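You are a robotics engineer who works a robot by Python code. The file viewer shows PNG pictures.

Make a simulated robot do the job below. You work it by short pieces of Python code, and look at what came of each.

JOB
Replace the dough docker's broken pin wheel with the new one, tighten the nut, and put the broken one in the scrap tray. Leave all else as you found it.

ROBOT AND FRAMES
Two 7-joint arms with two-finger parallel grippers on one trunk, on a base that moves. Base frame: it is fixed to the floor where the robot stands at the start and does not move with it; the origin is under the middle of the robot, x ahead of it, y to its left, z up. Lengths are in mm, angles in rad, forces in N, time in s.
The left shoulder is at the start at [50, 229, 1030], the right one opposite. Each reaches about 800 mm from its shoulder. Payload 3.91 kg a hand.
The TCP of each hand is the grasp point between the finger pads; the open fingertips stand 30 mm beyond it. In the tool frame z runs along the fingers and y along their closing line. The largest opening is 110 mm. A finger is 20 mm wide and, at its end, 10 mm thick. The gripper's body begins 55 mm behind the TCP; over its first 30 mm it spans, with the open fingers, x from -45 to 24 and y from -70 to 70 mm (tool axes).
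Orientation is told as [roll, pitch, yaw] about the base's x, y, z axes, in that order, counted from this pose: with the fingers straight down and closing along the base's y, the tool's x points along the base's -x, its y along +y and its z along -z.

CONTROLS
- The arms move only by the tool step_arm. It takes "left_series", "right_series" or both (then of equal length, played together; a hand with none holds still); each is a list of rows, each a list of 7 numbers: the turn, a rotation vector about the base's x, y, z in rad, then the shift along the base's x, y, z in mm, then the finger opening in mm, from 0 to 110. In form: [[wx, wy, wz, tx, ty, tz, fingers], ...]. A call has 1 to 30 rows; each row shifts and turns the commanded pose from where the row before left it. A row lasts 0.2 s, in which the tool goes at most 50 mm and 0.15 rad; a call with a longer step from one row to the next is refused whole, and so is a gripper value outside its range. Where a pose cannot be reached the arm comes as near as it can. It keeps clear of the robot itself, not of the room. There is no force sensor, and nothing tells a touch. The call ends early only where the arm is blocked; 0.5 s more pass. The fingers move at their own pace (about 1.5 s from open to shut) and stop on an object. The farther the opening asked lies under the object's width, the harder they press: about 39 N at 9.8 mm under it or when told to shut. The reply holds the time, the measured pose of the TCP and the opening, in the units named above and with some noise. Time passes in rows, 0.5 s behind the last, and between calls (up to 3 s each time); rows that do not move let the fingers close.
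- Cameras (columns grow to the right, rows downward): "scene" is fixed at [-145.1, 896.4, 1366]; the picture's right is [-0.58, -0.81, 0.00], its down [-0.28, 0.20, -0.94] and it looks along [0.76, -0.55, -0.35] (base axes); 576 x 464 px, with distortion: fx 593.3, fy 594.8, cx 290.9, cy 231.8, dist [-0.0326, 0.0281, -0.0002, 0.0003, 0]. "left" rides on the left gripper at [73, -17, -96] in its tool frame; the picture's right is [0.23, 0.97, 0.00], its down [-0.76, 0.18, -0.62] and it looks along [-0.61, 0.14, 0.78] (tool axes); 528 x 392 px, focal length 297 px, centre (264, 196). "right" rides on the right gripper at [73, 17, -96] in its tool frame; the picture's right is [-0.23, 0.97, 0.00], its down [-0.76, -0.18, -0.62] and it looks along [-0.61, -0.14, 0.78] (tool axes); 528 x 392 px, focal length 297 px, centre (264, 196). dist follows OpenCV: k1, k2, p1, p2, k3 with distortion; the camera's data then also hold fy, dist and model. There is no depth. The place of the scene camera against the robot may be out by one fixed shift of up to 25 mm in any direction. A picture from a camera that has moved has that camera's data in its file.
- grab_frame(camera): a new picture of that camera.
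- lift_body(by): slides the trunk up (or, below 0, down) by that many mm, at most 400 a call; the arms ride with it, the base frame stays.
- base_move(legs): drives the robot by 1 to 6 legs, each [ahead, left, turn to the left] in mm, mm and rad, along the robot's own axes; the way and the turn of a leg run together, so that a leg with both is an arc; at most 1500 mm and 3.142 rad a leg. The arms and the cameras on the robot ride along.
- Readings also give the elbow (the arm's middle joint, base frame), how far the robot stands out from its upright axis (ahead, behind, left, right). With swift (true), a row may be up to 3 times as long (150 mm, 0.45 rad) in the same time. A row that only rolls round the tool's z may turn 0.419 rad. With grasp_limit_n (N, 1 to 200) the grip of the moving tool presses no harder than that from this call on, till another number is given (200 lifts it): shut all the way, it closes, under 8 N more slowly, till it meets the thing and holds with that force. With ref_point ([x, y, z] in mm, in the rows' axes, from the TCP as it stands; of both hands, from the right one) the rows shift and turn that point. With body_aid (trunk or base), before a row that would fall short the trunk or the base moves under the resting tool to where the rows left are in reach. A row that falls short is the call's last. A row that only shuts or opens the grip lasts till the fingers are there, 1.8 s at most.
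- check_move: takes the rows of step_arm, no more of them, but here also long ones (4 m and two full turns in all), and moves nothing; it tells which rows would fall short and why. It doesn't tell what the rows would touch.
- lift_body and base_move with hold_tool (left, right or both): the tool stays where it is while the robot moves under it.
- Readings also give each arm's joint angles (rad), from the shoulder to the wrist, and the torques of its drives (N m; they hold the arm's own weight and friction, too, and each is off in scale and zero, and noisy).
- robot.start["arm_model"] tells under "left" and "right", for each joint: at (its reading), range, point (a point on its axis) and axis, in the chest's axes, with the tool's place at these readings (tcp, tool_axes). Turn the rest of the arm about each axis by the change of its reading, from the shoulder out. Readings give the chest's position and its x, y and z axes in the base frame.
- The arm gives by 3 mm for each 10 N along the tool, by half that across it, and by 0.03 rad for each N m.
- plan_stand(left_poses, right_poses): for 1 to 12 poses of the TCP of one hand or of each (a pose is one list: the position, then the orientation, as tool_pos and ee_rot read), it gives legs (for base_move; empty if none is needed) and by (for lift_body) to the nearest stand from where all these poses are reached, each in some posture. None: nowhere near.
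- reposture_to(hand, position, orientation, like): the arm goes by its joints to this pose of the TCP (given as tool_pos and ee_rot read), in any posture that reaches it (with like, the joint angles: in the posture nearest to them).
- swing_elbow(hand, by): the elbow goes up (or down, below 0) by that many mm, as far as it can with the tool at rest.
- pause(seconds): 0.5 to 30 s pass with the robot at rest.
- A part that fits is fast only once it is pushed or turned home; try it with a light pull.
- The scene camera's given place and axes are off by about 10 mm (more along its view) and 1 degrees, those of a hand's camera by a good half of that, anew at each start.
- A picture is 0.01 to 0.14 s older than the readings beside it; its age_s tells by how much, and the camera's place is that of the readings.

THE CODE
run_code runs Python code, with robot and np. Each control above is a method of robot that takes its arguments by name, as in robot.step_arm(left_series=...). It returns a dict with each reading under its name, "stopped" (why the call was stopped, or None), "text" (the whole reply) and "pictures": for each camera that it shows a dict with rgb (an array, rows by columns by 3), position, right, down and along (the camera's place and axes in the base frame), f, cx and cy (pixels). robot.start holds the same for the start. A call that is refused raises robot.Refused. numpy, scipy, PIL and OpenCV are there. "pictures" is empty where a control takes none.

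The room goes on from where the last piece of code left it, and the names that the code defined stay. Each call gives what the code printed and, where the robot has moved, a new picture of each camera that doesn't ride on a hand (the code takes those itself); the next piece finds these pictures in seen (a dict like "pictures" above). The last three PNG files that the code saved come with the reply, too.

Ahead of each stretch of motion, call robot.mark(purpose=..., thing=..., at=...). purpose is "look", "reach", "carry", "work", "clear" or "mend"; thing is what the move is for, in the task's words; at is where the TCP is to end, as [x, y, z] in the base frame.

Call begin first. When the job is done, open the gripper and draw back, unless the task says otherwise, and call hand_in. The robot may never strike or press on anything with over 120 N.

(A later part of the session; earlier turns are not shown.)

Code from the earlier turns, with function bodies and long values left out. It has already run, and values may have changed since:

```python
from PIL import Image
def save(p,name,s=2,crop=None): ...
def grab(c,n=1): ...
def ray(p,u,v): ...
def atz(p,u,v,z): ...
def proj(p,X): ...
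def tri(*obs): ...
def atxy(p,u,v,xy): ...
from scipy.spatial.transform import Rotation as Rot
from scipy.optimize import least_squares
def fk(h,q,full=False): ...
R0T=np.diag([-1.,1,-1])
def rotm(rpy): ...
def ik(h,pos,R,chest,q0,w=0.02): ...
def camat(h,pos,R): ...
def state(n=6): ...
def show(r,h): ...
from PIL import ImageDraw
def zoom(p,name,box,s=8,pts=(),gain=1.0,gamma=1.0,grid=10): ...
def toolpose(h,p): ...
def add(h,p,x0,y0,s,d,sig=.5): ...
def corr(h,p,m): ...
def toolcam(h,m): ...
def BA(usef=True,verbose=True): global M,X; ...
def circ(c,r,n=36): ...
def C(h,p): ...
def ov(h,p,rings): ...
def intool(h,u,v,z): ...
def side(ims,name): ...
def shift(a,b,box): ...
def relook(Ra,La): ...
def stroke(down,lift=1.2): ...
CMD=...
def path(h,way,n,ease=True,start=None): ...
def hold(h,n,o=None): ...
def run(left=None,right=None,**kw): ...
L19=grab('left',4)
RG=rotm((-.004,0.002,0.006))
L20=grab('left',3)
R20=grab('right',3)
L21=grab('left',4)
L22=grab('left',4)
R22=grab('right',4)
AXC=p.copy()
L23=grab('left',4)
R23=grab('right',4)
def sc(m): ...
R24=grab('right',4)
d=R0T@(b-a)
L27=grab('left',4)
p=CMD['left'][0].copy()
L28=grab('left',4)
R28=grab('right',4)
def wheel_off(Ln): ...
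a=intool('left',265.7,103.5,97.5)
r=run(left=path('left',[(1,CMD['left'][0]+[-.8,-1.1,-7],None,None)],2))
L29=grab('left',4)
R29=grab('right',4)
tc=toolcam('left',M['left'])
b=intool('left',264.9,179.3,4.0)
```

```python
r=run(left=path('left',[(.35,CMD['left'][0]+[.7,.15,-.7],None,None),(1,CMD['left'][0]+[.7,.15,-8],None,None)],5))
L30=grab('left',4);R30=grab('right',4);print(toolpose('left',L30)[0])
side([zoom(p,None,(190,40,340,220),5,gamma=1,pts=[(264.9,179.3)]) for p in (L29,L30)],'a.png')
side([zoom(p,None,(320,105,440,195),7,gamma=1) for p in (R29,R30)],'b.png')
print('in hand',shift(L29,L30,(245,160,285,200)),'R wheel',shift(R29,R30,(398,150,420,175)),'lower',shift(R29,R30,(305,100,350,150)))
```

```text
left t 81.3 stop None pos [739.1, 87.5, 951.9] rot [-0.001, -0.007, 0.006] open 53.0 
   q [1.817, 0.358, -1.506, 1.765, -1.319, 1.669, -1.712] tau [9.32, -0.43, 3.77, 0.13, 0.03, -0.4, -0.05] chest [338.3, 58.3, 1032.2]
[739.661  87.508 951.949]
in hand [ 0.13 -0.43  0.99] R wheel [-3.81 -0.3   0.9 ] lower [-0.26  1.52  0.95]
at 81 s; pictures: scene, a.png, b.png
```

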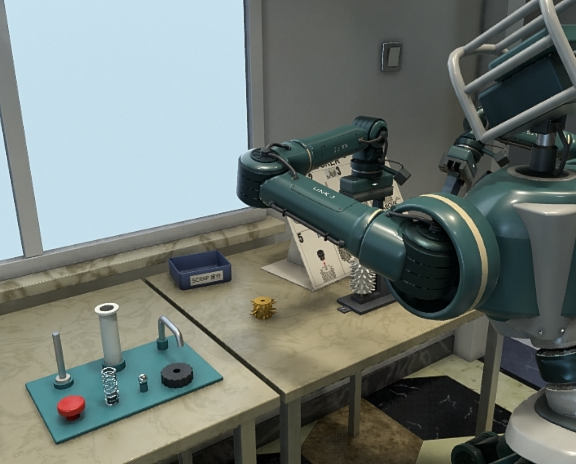

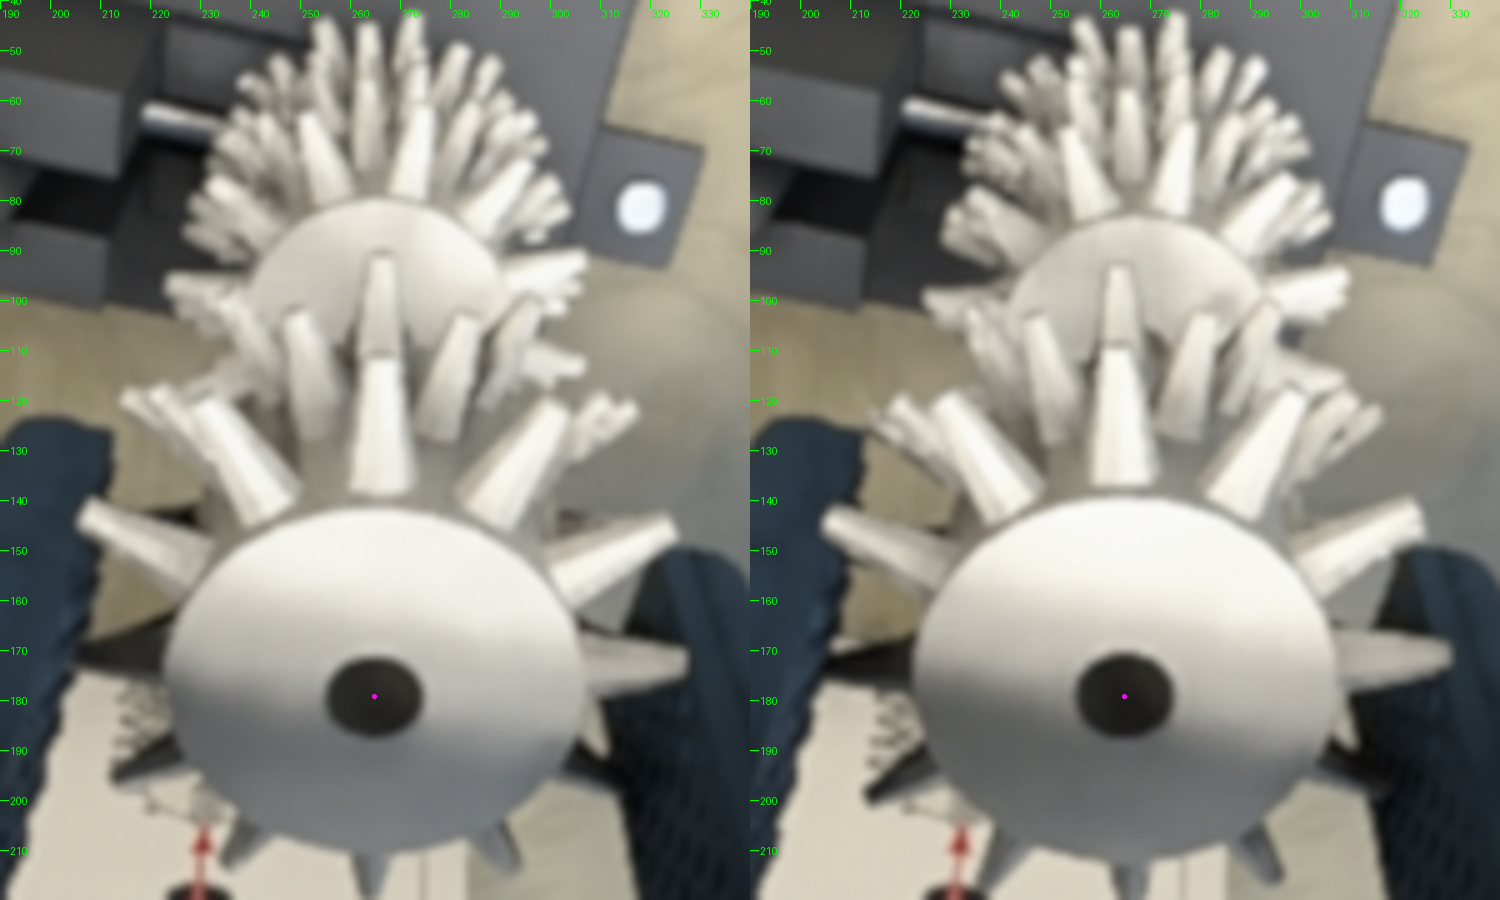

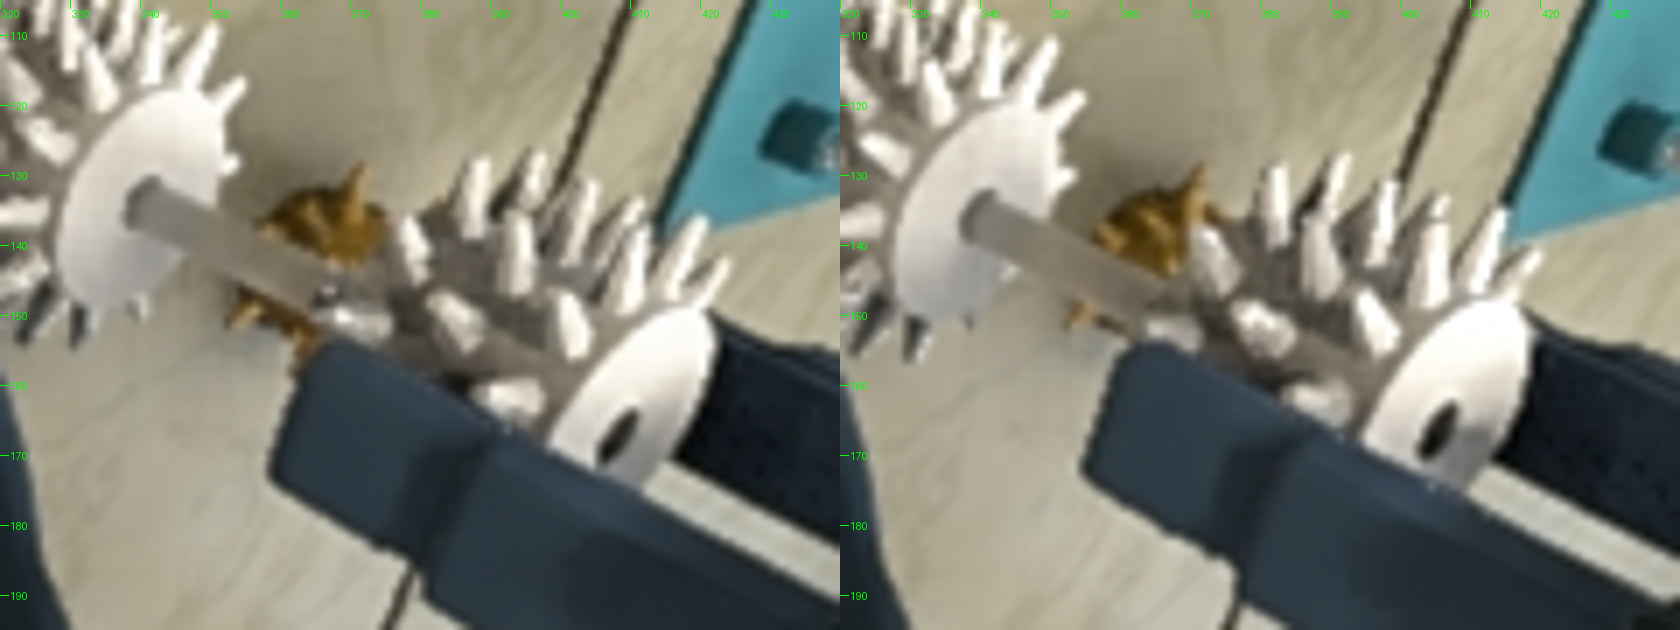

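```python
robot.mark(purpose='mend',thing='new pin wheel',at=[740,88,958])
r=run(left=path('left',[(1,CMD['left'][0]+[0,0,11],None,None)],3))
L31=grab('left',8);R31=grab('right',8);print(toolpose('left',L31),CMD['left'][0])
side([zoom(p,None,(190,40,340,230),5,gamma=1,pts=[(264.9,179.3)]) for p in (L29,L31)],'a.png')
side([zoom(p,None,(320,105,440,195),7,gamma=1) for p in (R29,R31)],'b.png')
print('lower',shift(R29,R31,(305,100,350,150)),shift(R23,R31,(305,100,350,150)),shift(R24,R31,(305,100,350,150)))
```

```text
left t 82.2 stop None pos [740.2, 88.0, 956.7] rot [-0.002, 0.0, 0.005] open 52.8 
   q [1.824, 0.358, -1.499, 1.759, -1.307, 1.681, -1.716] tau [13.23, 0.65, 6.9, -1.14, 0.1, 0.11, -0.09] chest [338.8, 58.2, 1032.1]
(array([738.95 ,  89.197, 956.633]), array([[-1.   , -0.006,  0.001],
       [-0.006,  1.   , -0.001],
       [-0.001, -0.001, -1.   ]])) [740.3   87.65 958.  ]
lower [-0.25  0.89  0.96] [-0.23  0.85  0.96] [-0.17  0.87  0.89]
at 82 s; pictures: scene, a.png, b.png
```

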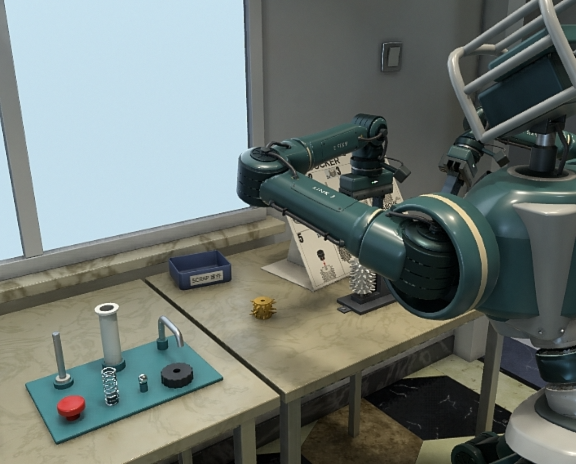

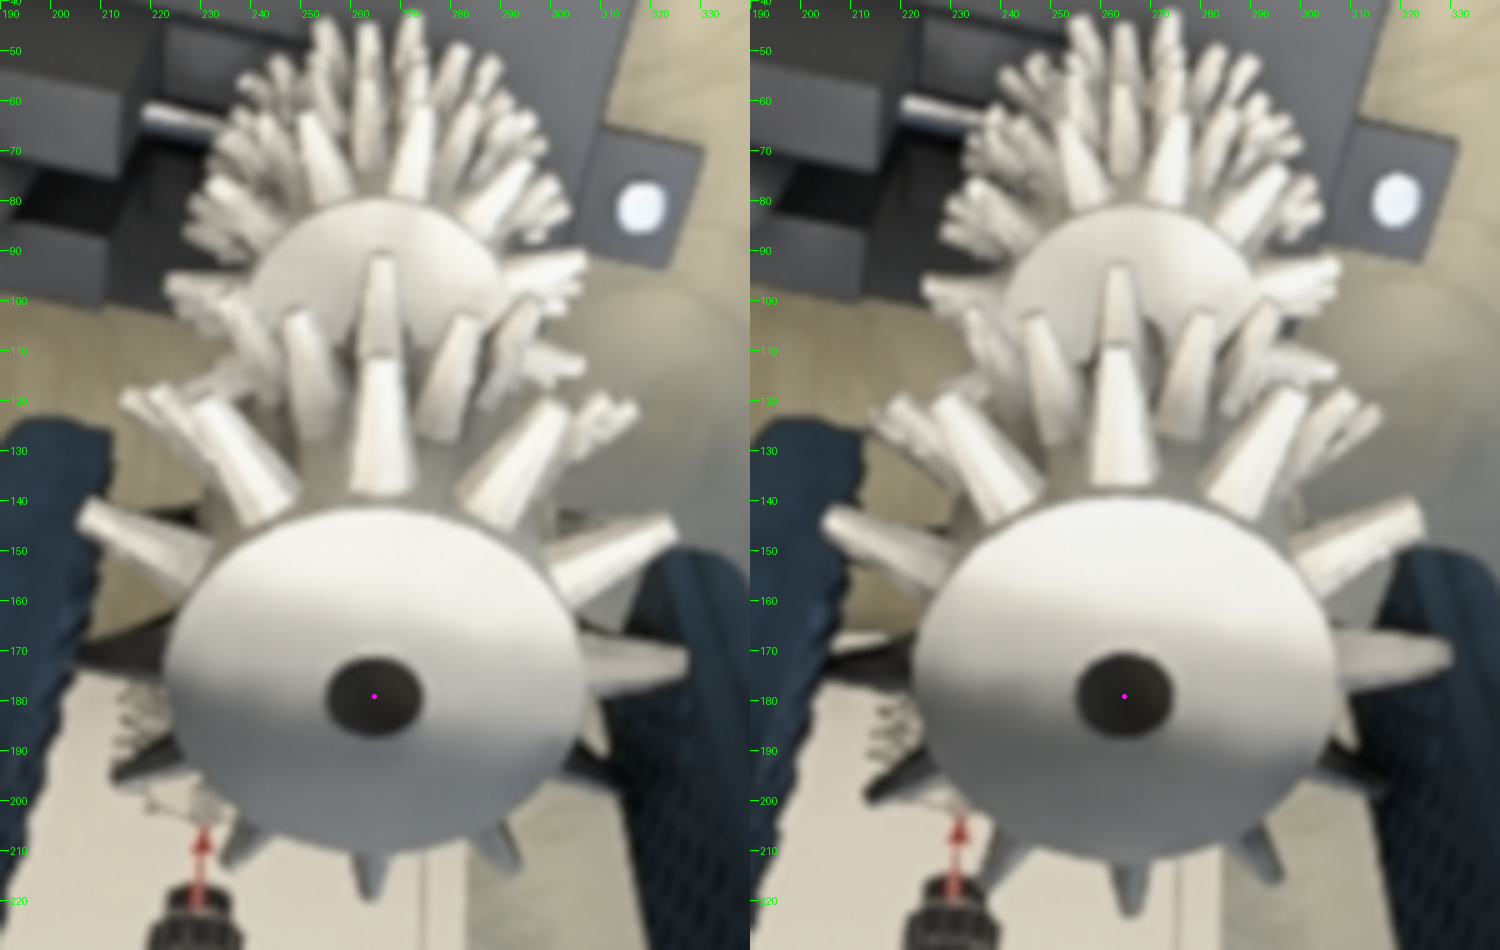

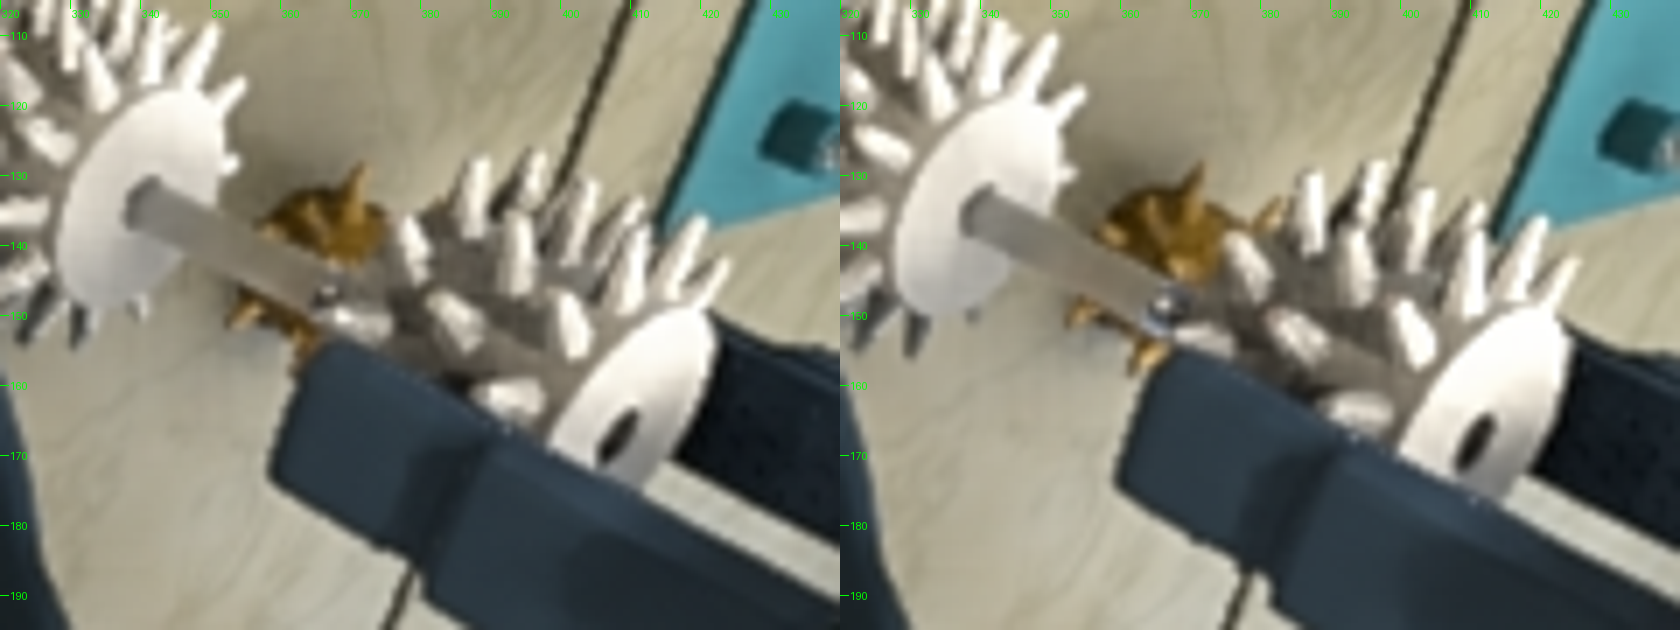

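```python
from scipy.ndimage import map_coordinates, gaussian_filter
def samp(img,uv): return map_coordinates(img,[uv[...,1]-.5,uv[...,0]-.5],order=3,mode='nearest')
def ring3(c,n,r,a):
    n=n/np.linalg.norm(n);e1=np.cross([0,1,0],n);e1/=np.linalg.norm(e1);e2=np.cross(n,e1)
    return c+r*(np.cos(a)[:,None]*e1+np.sin(a)[:,None]*e2)
def edges(p,uv,nrm,w=2.5,sign=0,thr=3):
    t=np.arange(-w,w+.01,.1);G=[]
    img=p['rgb'].astype(float)
    if sign==0:
        for k in range(3): G.append(np.gradient(samp(gaussian_filter(img[...,k],.5),uv[:,None]+t[None,:,None]*nrm[:,None]),.1,axis=1))
        g=np.sqrt(np.mean(np.square(G),0))
    else: g=sign*np.gradient(samp(gaussian_filter(img.mean(2),.5),uv[:,None]+t[None,:,None]*nrm[:,None]),.1,axis=1)
    i=g.argmax(1);ok=(i>1)&(i<len(t)-2)&(g.max(1)>thr)
    return (uv+t[i][:,None]*nrm),ok
def fitface(p,cam,c0,n0,rs=(18,4.2),arcs=None,fixn=False,it=3):
    x=np.r_[c0,n0[0]/n0[2],n0[1]/n0[2],rs[-1]].astype(float)
    def rings_(x,a,k):
        return proj(cam,ring3(x[:3],np.array([x[3],x[4],1.]),18 if k==0 else x[5],a))
    for j in range(it):
        E=[]
        for k in range(2):
            a=np.linspace(0,2*np.pi,120 if k==0 else 40,endpoint=False)
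            uv=rings_(x,a,k);tg=rings_(x,a+1e-3,k)-uv;nr=np.c_[tg[:,1],-tg[:,0]];nr/=np.linalg.norm(nr,axis=1)[:,None]
            e,ok=edges(p,uv,nr,w=3 if j==0 else 1.8,thr=5)
            if arcs is not None: ok&=arcs(uv)
            E.append((a[ok],e[ok],nr[ok]))
        s=least_squares(lambda x:np.concatenate([((rings_(x,a,k)-e)*nr).sum(1) for k,(a,e,nr) in enumerate(E)]),x,loss='cauchy',f_scale=.25);x=s.x
    return x,np.median(np.abs(s.fun)),np.vstack([e for a,e,nr in E])
ims=[]
for nm,p,n0 in [('L22 old',L22,[0,0,1]),('L23 old',L23,[0,0,1]),('L27',L27,[0,0,1]),('L29',L29,[0,0,1]),('L30',L30,[-.08,0,1]),('L31',L31,[-.08,0,1])]:
    x,e,pts=fitface(p,tc,[2.6 if 'old' not in nm else 1.7,-.3,4],np.array(n0,float));print(nm,x,round(e,2),'bottom',x[:3]+36*np.array([x[3],x[4],1])/np.linalg.norm([x[3],x[4],1]))
    if nm in('L29','L31'): ims.append(zoom(p,None,(205,125,325,225),6,pts))
side(ims,'a.png')
side([zoom(p,None,(325,115,425,185),8,gamma=1.2) for p in (R24,R31)],'b.png')
zoom(L31,'c.png',(225,65,305,135),14,gamma=2)
```

```text
L22 old [ 2.192 -0.386  3.409 -0.008 -0.002  3.209] 0.13 bottom [ 1.899 -0.449 39.408]
L23 old [ 2.353 -0.421  3.075 -0.003 -0.003  4.217] 0.1 bottom [ 2.248 -0.524 39.074]
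L27 [ 3.305 -0.503  2.804 -0.003 -0.005  4.209] 0.1 bottom [ 3.194 -0.674 38.804]
L29 [ 3.298 -0.517  2.854  0.003 -0.008  4.174] 0.13 bottom [ 3.393 -0.808 38.853]
L30 [ 4.062 -0.622  2.017 -0.068  0.007  4.165] 0.19 bottom [ 1.608 -0.373 37.932]
L31 [ 4.132 -0.657  1.927 -0.066  0.007  4.173] 0.19 bottom [ 1.746 -0.389 37.847]
at 82 s; pictures: a.png, b.png, c.png
```

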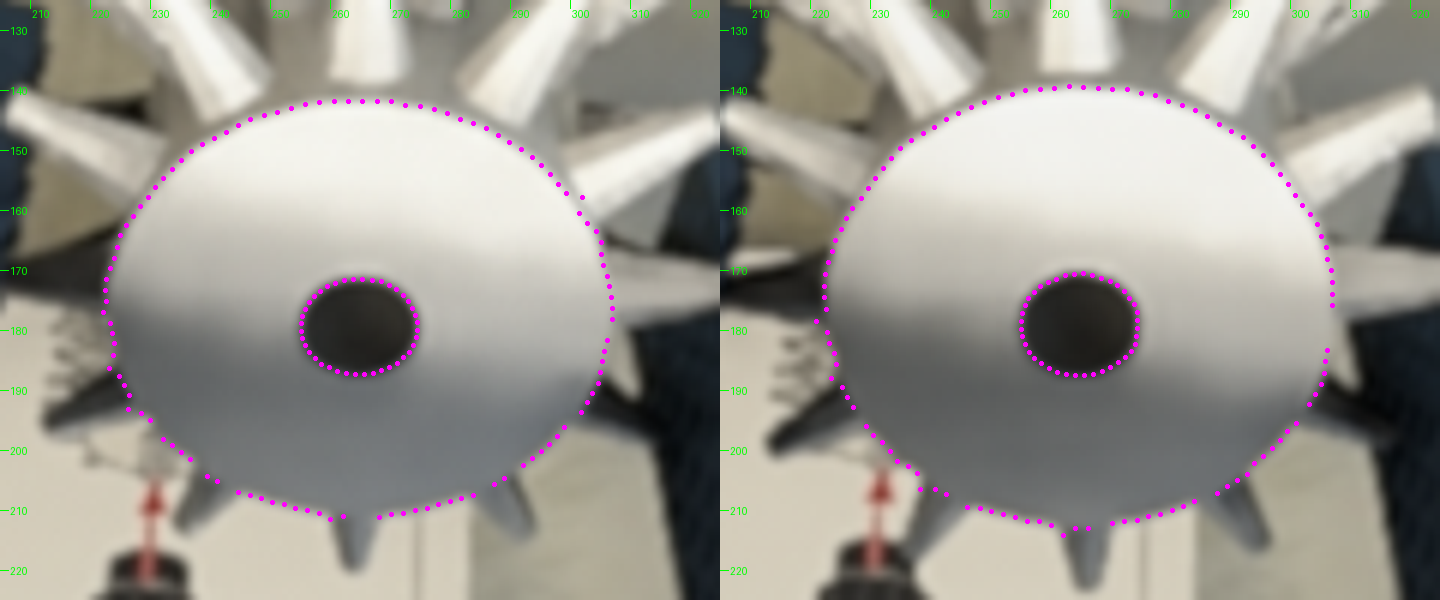

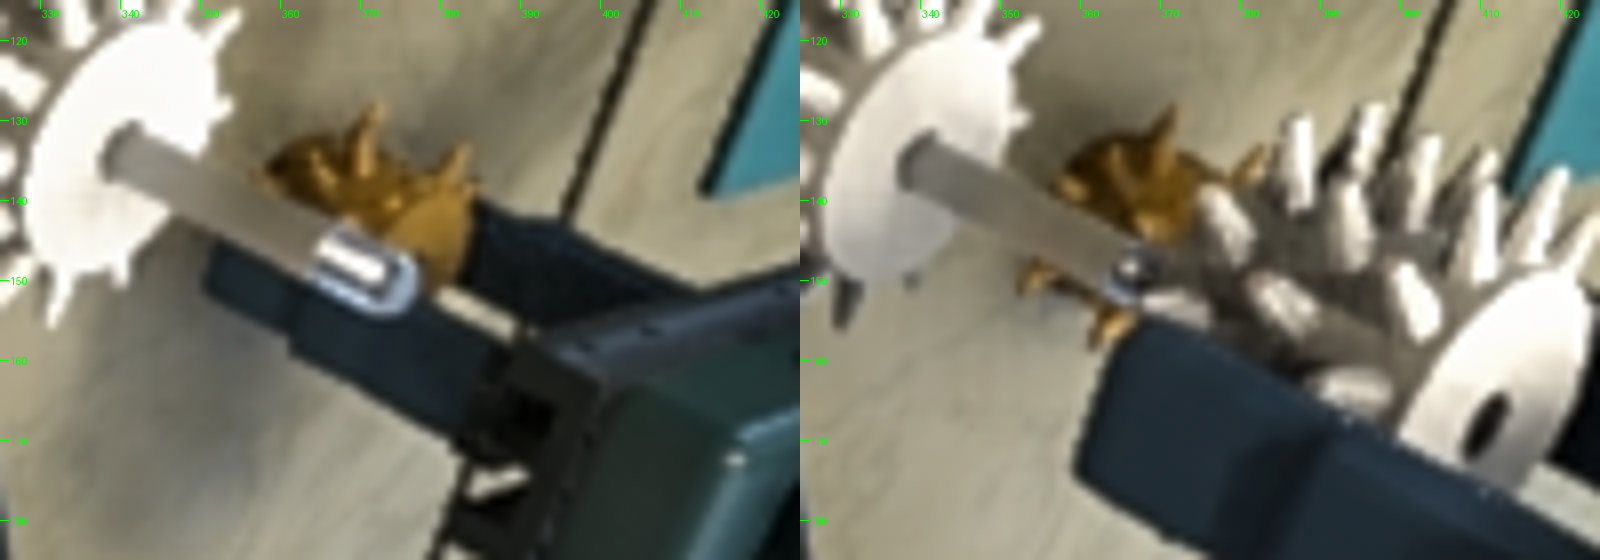

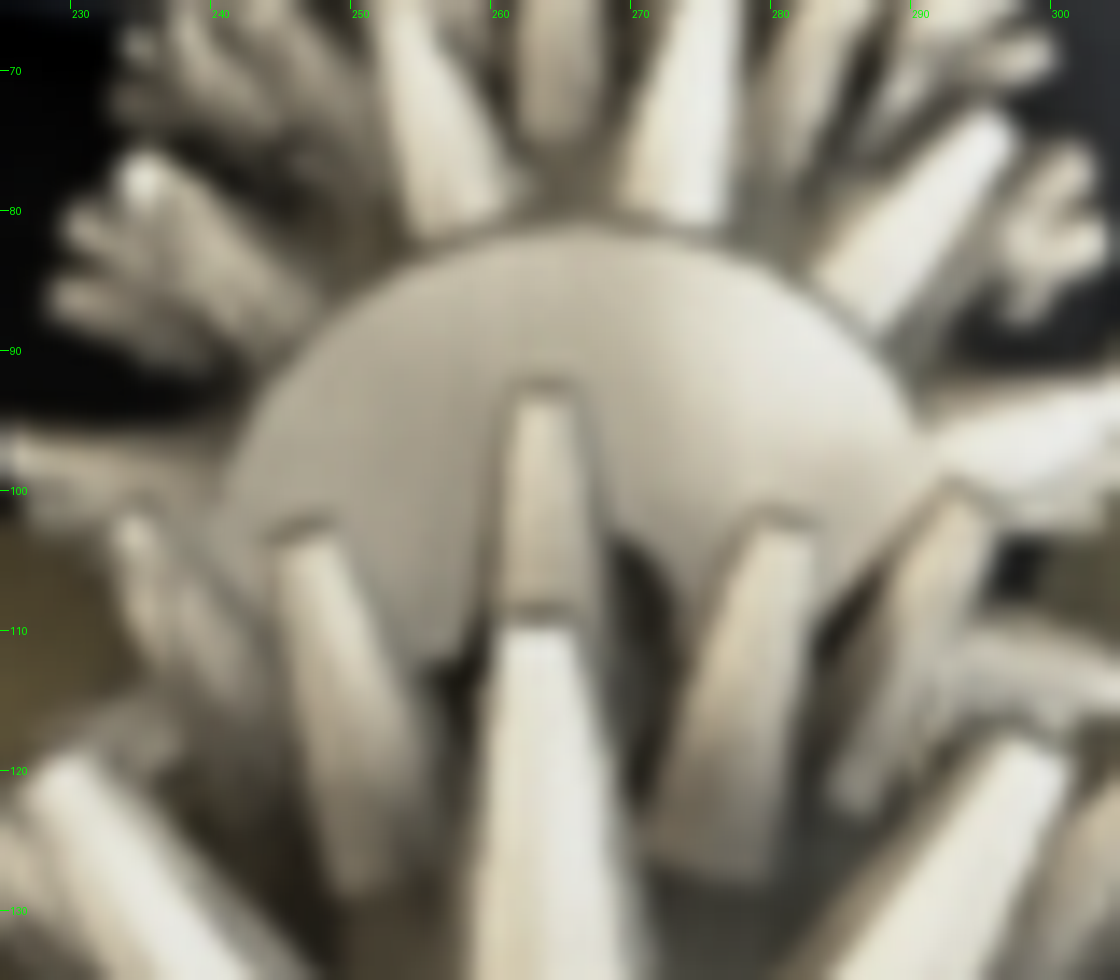

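```python
def rect(cam,rgb,c,z0,z1,w=32,k=8):
    d=np.array([c[0],c[1]])-cam['position'][:2];d/=np.linalg.norm(d);e=np.array([d[1],-d[0],0])
    ss=np.arange(-w,w,1/k)+.5/k;zz=np.arange(z1,z0,-1/k)
    Pw=np.array([c[0],c[1],0])+ss[None,:,None]*e+zz[:,None,None]*np.array([0,0,1.])
    uv=proj(cam,Pw.reshape(-1,3)).reshape(len(zz),len(ss),2)
    im=np.stack([samp(rgb[...,i].astype(float),uv) for i in range(3)],2)
    return im,ss,zz,e
def rim(im,ss,zz,k=8):
    I=Image.fromarray(im.clip(0,255).astype(np.uint8));d=ImageDraw.Draw(I)
    for y in range(0,I.height,16): d.line([(I.width//2,y),(I.width//2,y+5)],fill=(255,0,255))
    for z in range(int(zz[-1])//10*10+10,int(zz[0]),10): d.text((2,(zz[0]-z)*k),str(z),fill=(0,255,0))
    return I
RC=C('right',R23);AX0=np.array([739.7,88.9])
def rcam(p):  # the right camera stands still: keep one pose, take out small sways by the stand's image
    s=shift(R23,p,(235,70,312,112));q=dict(RC);q['cx']=RC['cx']+s[0];q['cy']=RC['cy']+s[1];return q,s
ims=[]
for p in (R22,R23,R24,R29,R31):
    q,s=rcam(p);print(s)
    im,ss,zz,e=rect(q,p['rgb'],AX0,845,975,w=22);ims.append(rim(im,ss,zz))
print(e);side(ims,'a.png')
```

```text
[-0.01 -0.02  0.99]
[0. 0. 1.]
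[-0.05 -0.02  0.98]
[-0.01 -0.    0.99]
[-0.04 -0.02  0.98]
[ 0.916 -0.401  0.   ]
at 82 s; pictures: a.png
```

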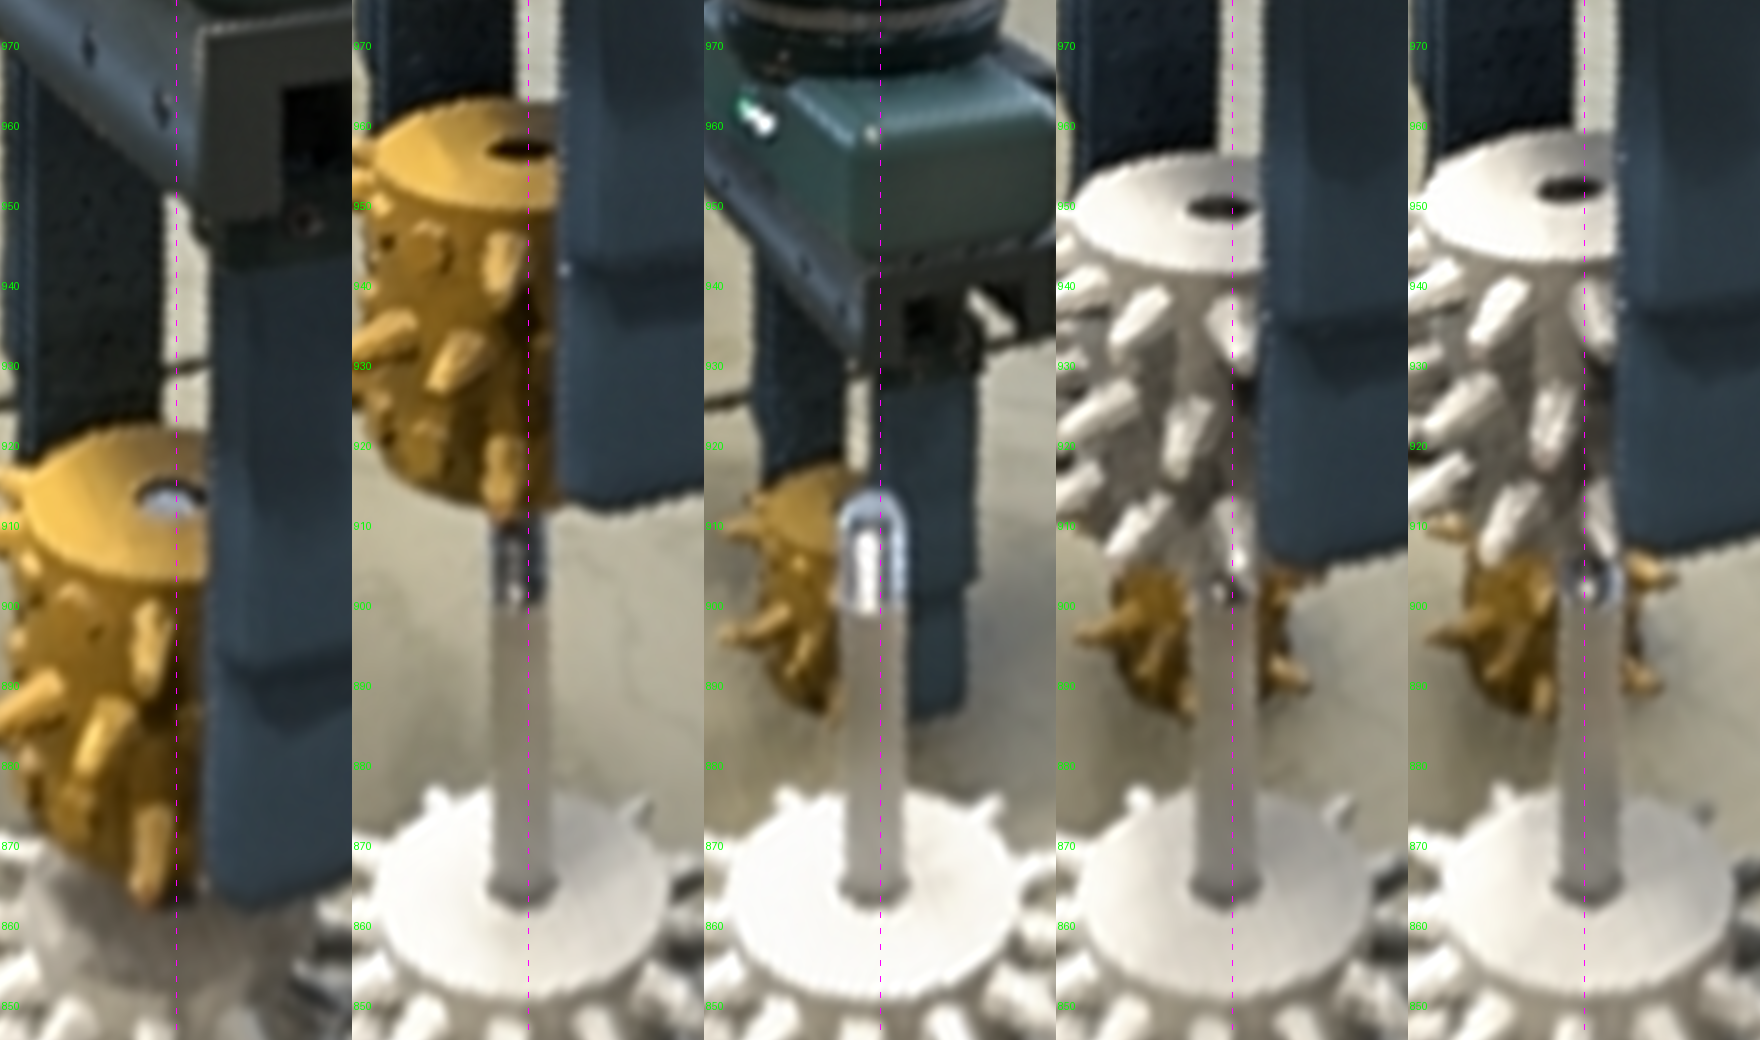

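```python
def lower_in_tool(p,zguess,arcs):
    # lower wheel's top face, normal fixed upright, depth fixed
    x=np.array([1.,0.])
    for j in range(4):
        a=np.linspace(0,2*np.pi,160,endpoint=False)
        f=lambda x,a:proj(tc,ring3(np.array([x[0],x[1],zguess]),np.array([0,0,1.]),18,a))
        uv=f(x,a);tg=f(x,a+1e-3)-uv;nr=np.c_[tg[:,1],-tg[:,0]];nr/=np.linalg.norm(nr,axis=1)[:,None]
        if ((uv-uv.mean(0))*nr).sum()<0: nr=-nr
        e,ok=edges(p,uv,nr,w=4 if j==0 else 1.8,sign=-1,thr=8);ok&=arcs(uv)
        s=least_squares(lambda x:((f(x,a[ok])-e[ok])*nr[ok]).sum(1),x,loss='cauchy',f_scale=.25);x=s.x
    return x,np.median(np.abs(s.fun)),e[ok]
ims=[]
for nm,p,zc,vm in [('L23',L23,962,100),('L28',L28,961.5,96),('L29',L29,954.7,99),('L30',L30,951.7,100),('L31',L31,957,99)]:
    x,e,pts=lower_in_tool(p,zc-865,lambda uv:uv[:,1]<vm);print(nm,x,round(e,2))
    ims.append(zoom(p,None,(230,65,300,125),5,pts))
side(ims,'a.png')
for nm,p,uv,z in [('L19',L19,(266.6,136),964.5-912.8),('L20',L20,(261.1,198.2),-8.8),('L21',L21,(262.6,198.2),-8.8),('L22',L22,(264.4,179.4),4.3)]:
    print(nm,'tip in tool',intool('left',*uv,z))
```

```text
L23 [ 0.645 -0.329] 0.25
L28 [ 2.304 -1.339] 0.2
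L29 [ 0.631 -0.454] 0.21
L30 [-0.231  1.069] 0.2
L31 [-0.684  0.462] 0.21
L19 tip in tool [-0.538  0.788 51.7  ]
L20 tip in tool [ 2.011 -1.617 -8.8  ]
L21 tip in tool [ 2.15  -1.033 -8.8  ]
L22 tip in tool [ 2.315 -0.505  4.3  ]
at 82 s; pictures: a.png
```

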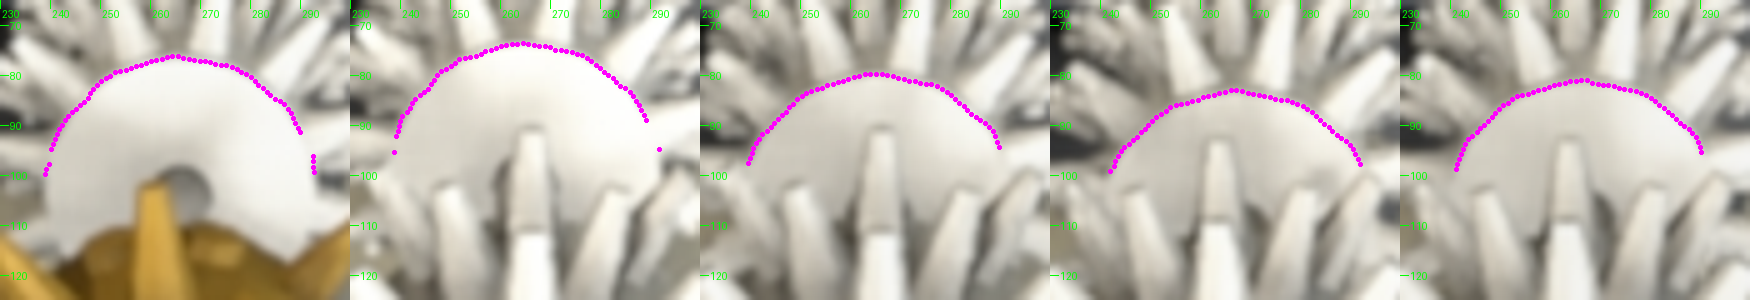

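```python
def status(ref=None,zc=None):
    Ln=grab('left',5);Rn=grab('right',5)
    x,e,pts=fitface(Ln,tc,WF[:3],np.array([WF[3],WF[4],1.]));WF[:]=x
    n=np.array([x[3],x[4],1]);n/=np.linalg.norm(n)
    print('wheel in hand',x,'bottom',x[:3]+36*n,'tcp',toolpose('left',Ln)[0],'cmd',CMD['left'][0])
    ims=[]
    for p in ([ref] if ref else [])+[Rn]:
        q,s=rcam(p);im,ss,zz,e=rect(q,p['rgb'],AX0,845,965,w=30);ims.append(rim(im,ss,zz))
    ims.append(zoom(Ln,None,(205,50,325,230),5))
    side(ims,'a.png');return Ln,Rn
WF=np.array([4.13,-.66,1.93,-.066,.007,4.17])
p=CMD['left'][0].copy()
rows=[[0,0,0,.5,.6,-3,0],[0,0,0,.3,.1,-1.5,0],[0,0,0,.2,0,-1.0,0],[0,0,0,.5,0,-.4,0],[0,0,0,.5,0,-.4,0],[0,0,0,.5,0,-.4,0],[0,0,0,.3,0,-.5,0]]
r=robot.step_arm(left_series=rows);CMD['left'][0]=p+np.sum(rows,0)[3:6];show(r,'left')
L32,R32=status(R30)
```

```text
left t 83.9 stop None pos [742.3, 88.8, 950.3] rot [-0.002, 0.0, 0.005] open 52.8 
   q [1.812, 0.36, -1.506, 1.761, -1.321, 1.67, -1.719] tau [12.49, 0.43, 6.43, -0.81, -0.01, -0.06, -0.02] chest [338.8, 58.3, 1032.2]
wheel in hand [ 4.089 -0.65   1.975 -0.069  0.006  4.175] bottom [ 1.604 -0.448 37.888] tcp [743.555  88.742 949.725] cmd [743.1   88.35 950.8 ]
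at 84 s; pictures: scene, a.png
```

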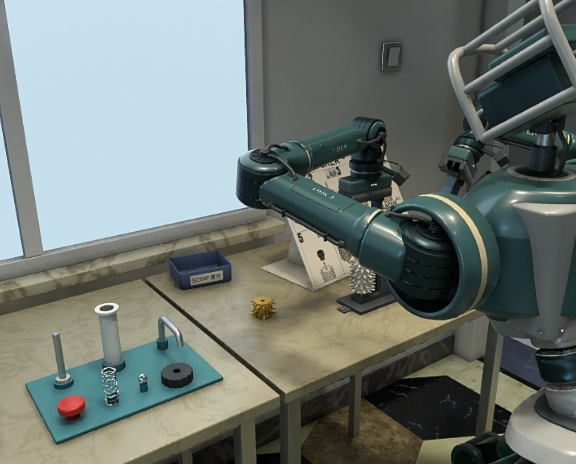

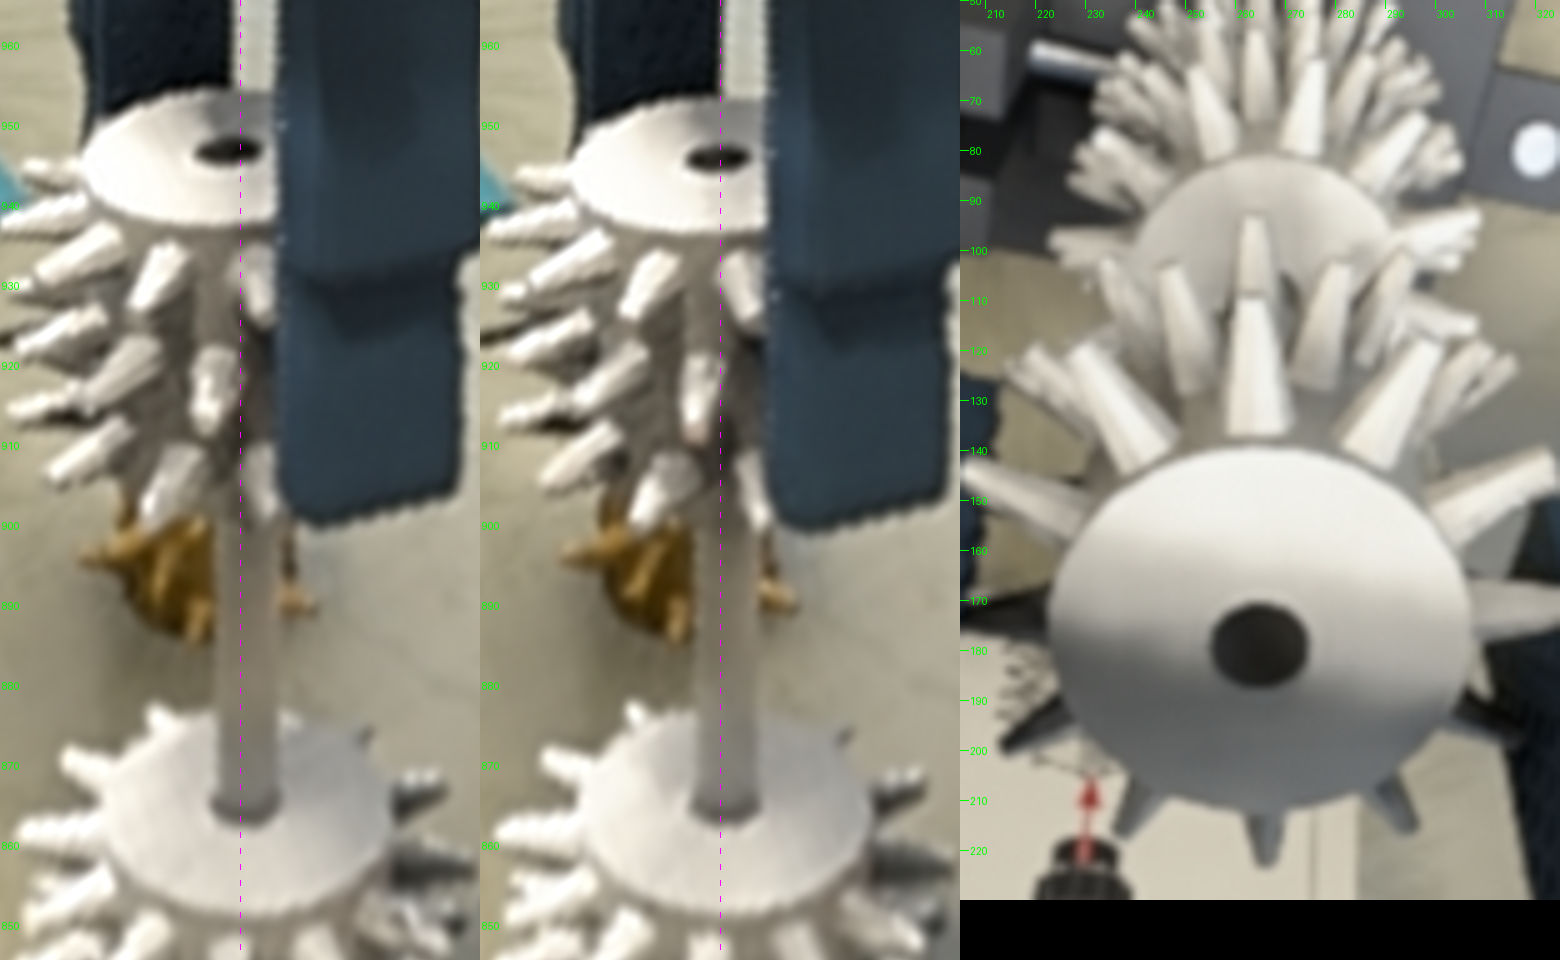

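```python
robot.mark(purpose='carry',thing='new pin wheel',at=[743,88,903])
p=CMD['left'][0].copy();Rg2=Rot.from_rotvec([-.004,.067,0]).as_matrix()@RG
rows=[[0,0,0,0,0,-1.5,0],[0,0,0,0,0,-1,0]]+[[-.001,.01675,0,.1,.05,-1.2,0]]*4
r=robot.step_arm(left_series=rows);CMD['left'][0]=p+np.sum(rows,0)[3:6];CMD['left'][1]=Rg2;show(r,'left')
L33,R33=status(R32)
```

```text
left t 85.4 stop None pos [742.6, 89.0, 944.2] rot [-0.008, 0.063, 0.005] open 52.8 
   q [1.784, 0.36, -1.506, 1.724, -1.286, 1.681, -1.752] tau [12.75, 0.7, 6.33, -0.29, 0.0, 0.07, -0.07] chest [338.8, 58.2, 1032.2]
wheel in hand [ 4.276 -0.658  1.701 -0.061  0.01   4.191] bottom [ 2.096 -0.314 37.634] tcp [741.957  90.55  942.634] cmd [743.5   88.55 943.5 ]
at 85 s; pictures: scene, a.png
```

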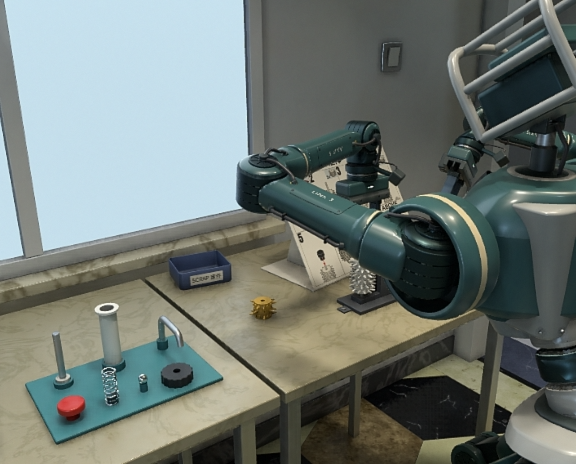

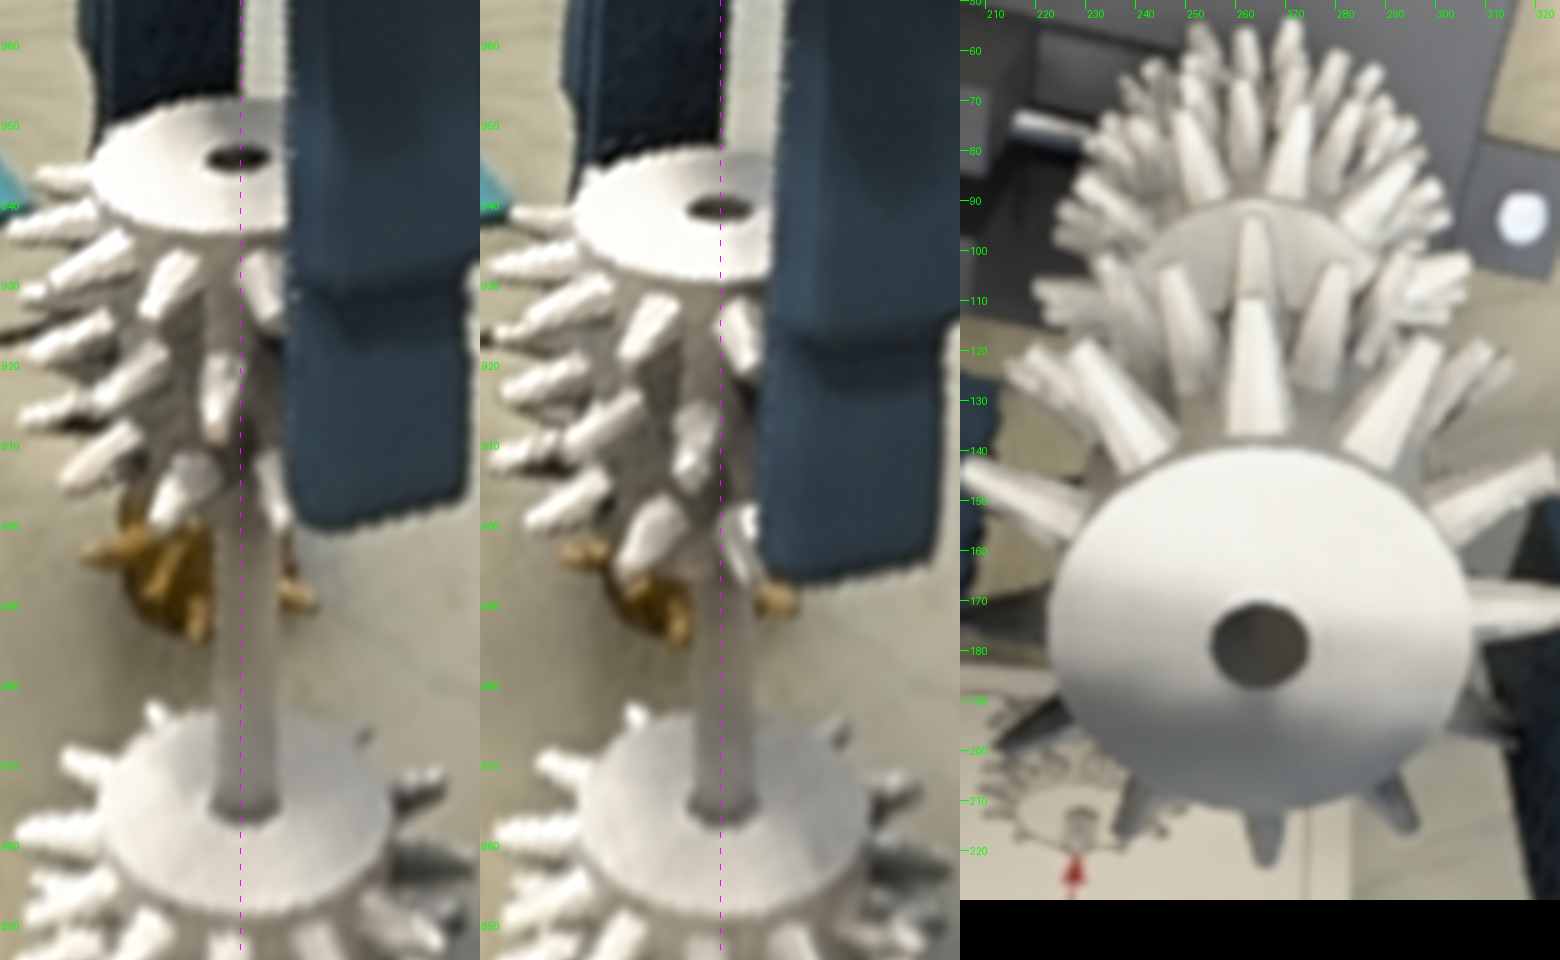

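```python
p=CMD['left'][0].copy()
r=run(left=path('left',[(1,(p[0]-.2,p[1],902.5),None,None)],7))
L34,R34=status(R20)
```

```text
left t 87.1 stop None pos [741.5, 89.4, 902.1] rot [-0.006, 0.064, 0.005] open 52.8 
   q [1.716, 0.365, -1.55, 1.754, -1.356, 1.621, -1.744] tau [10.71, 0.19, 5.12, 0.2, -0.06, -0.01, -0.08] chest [338.4, 58.2, 1032.4]
wheel in hand [ 4.213 -0.627  1.833 -0.062  0.011  4.236] bottom [ 1.998 -0.236 37.763] tcp [742.221  89.845 902.844] cmd [743.3   88.55 902.5 ]
at 87 s; pictures: scene, a.png
```

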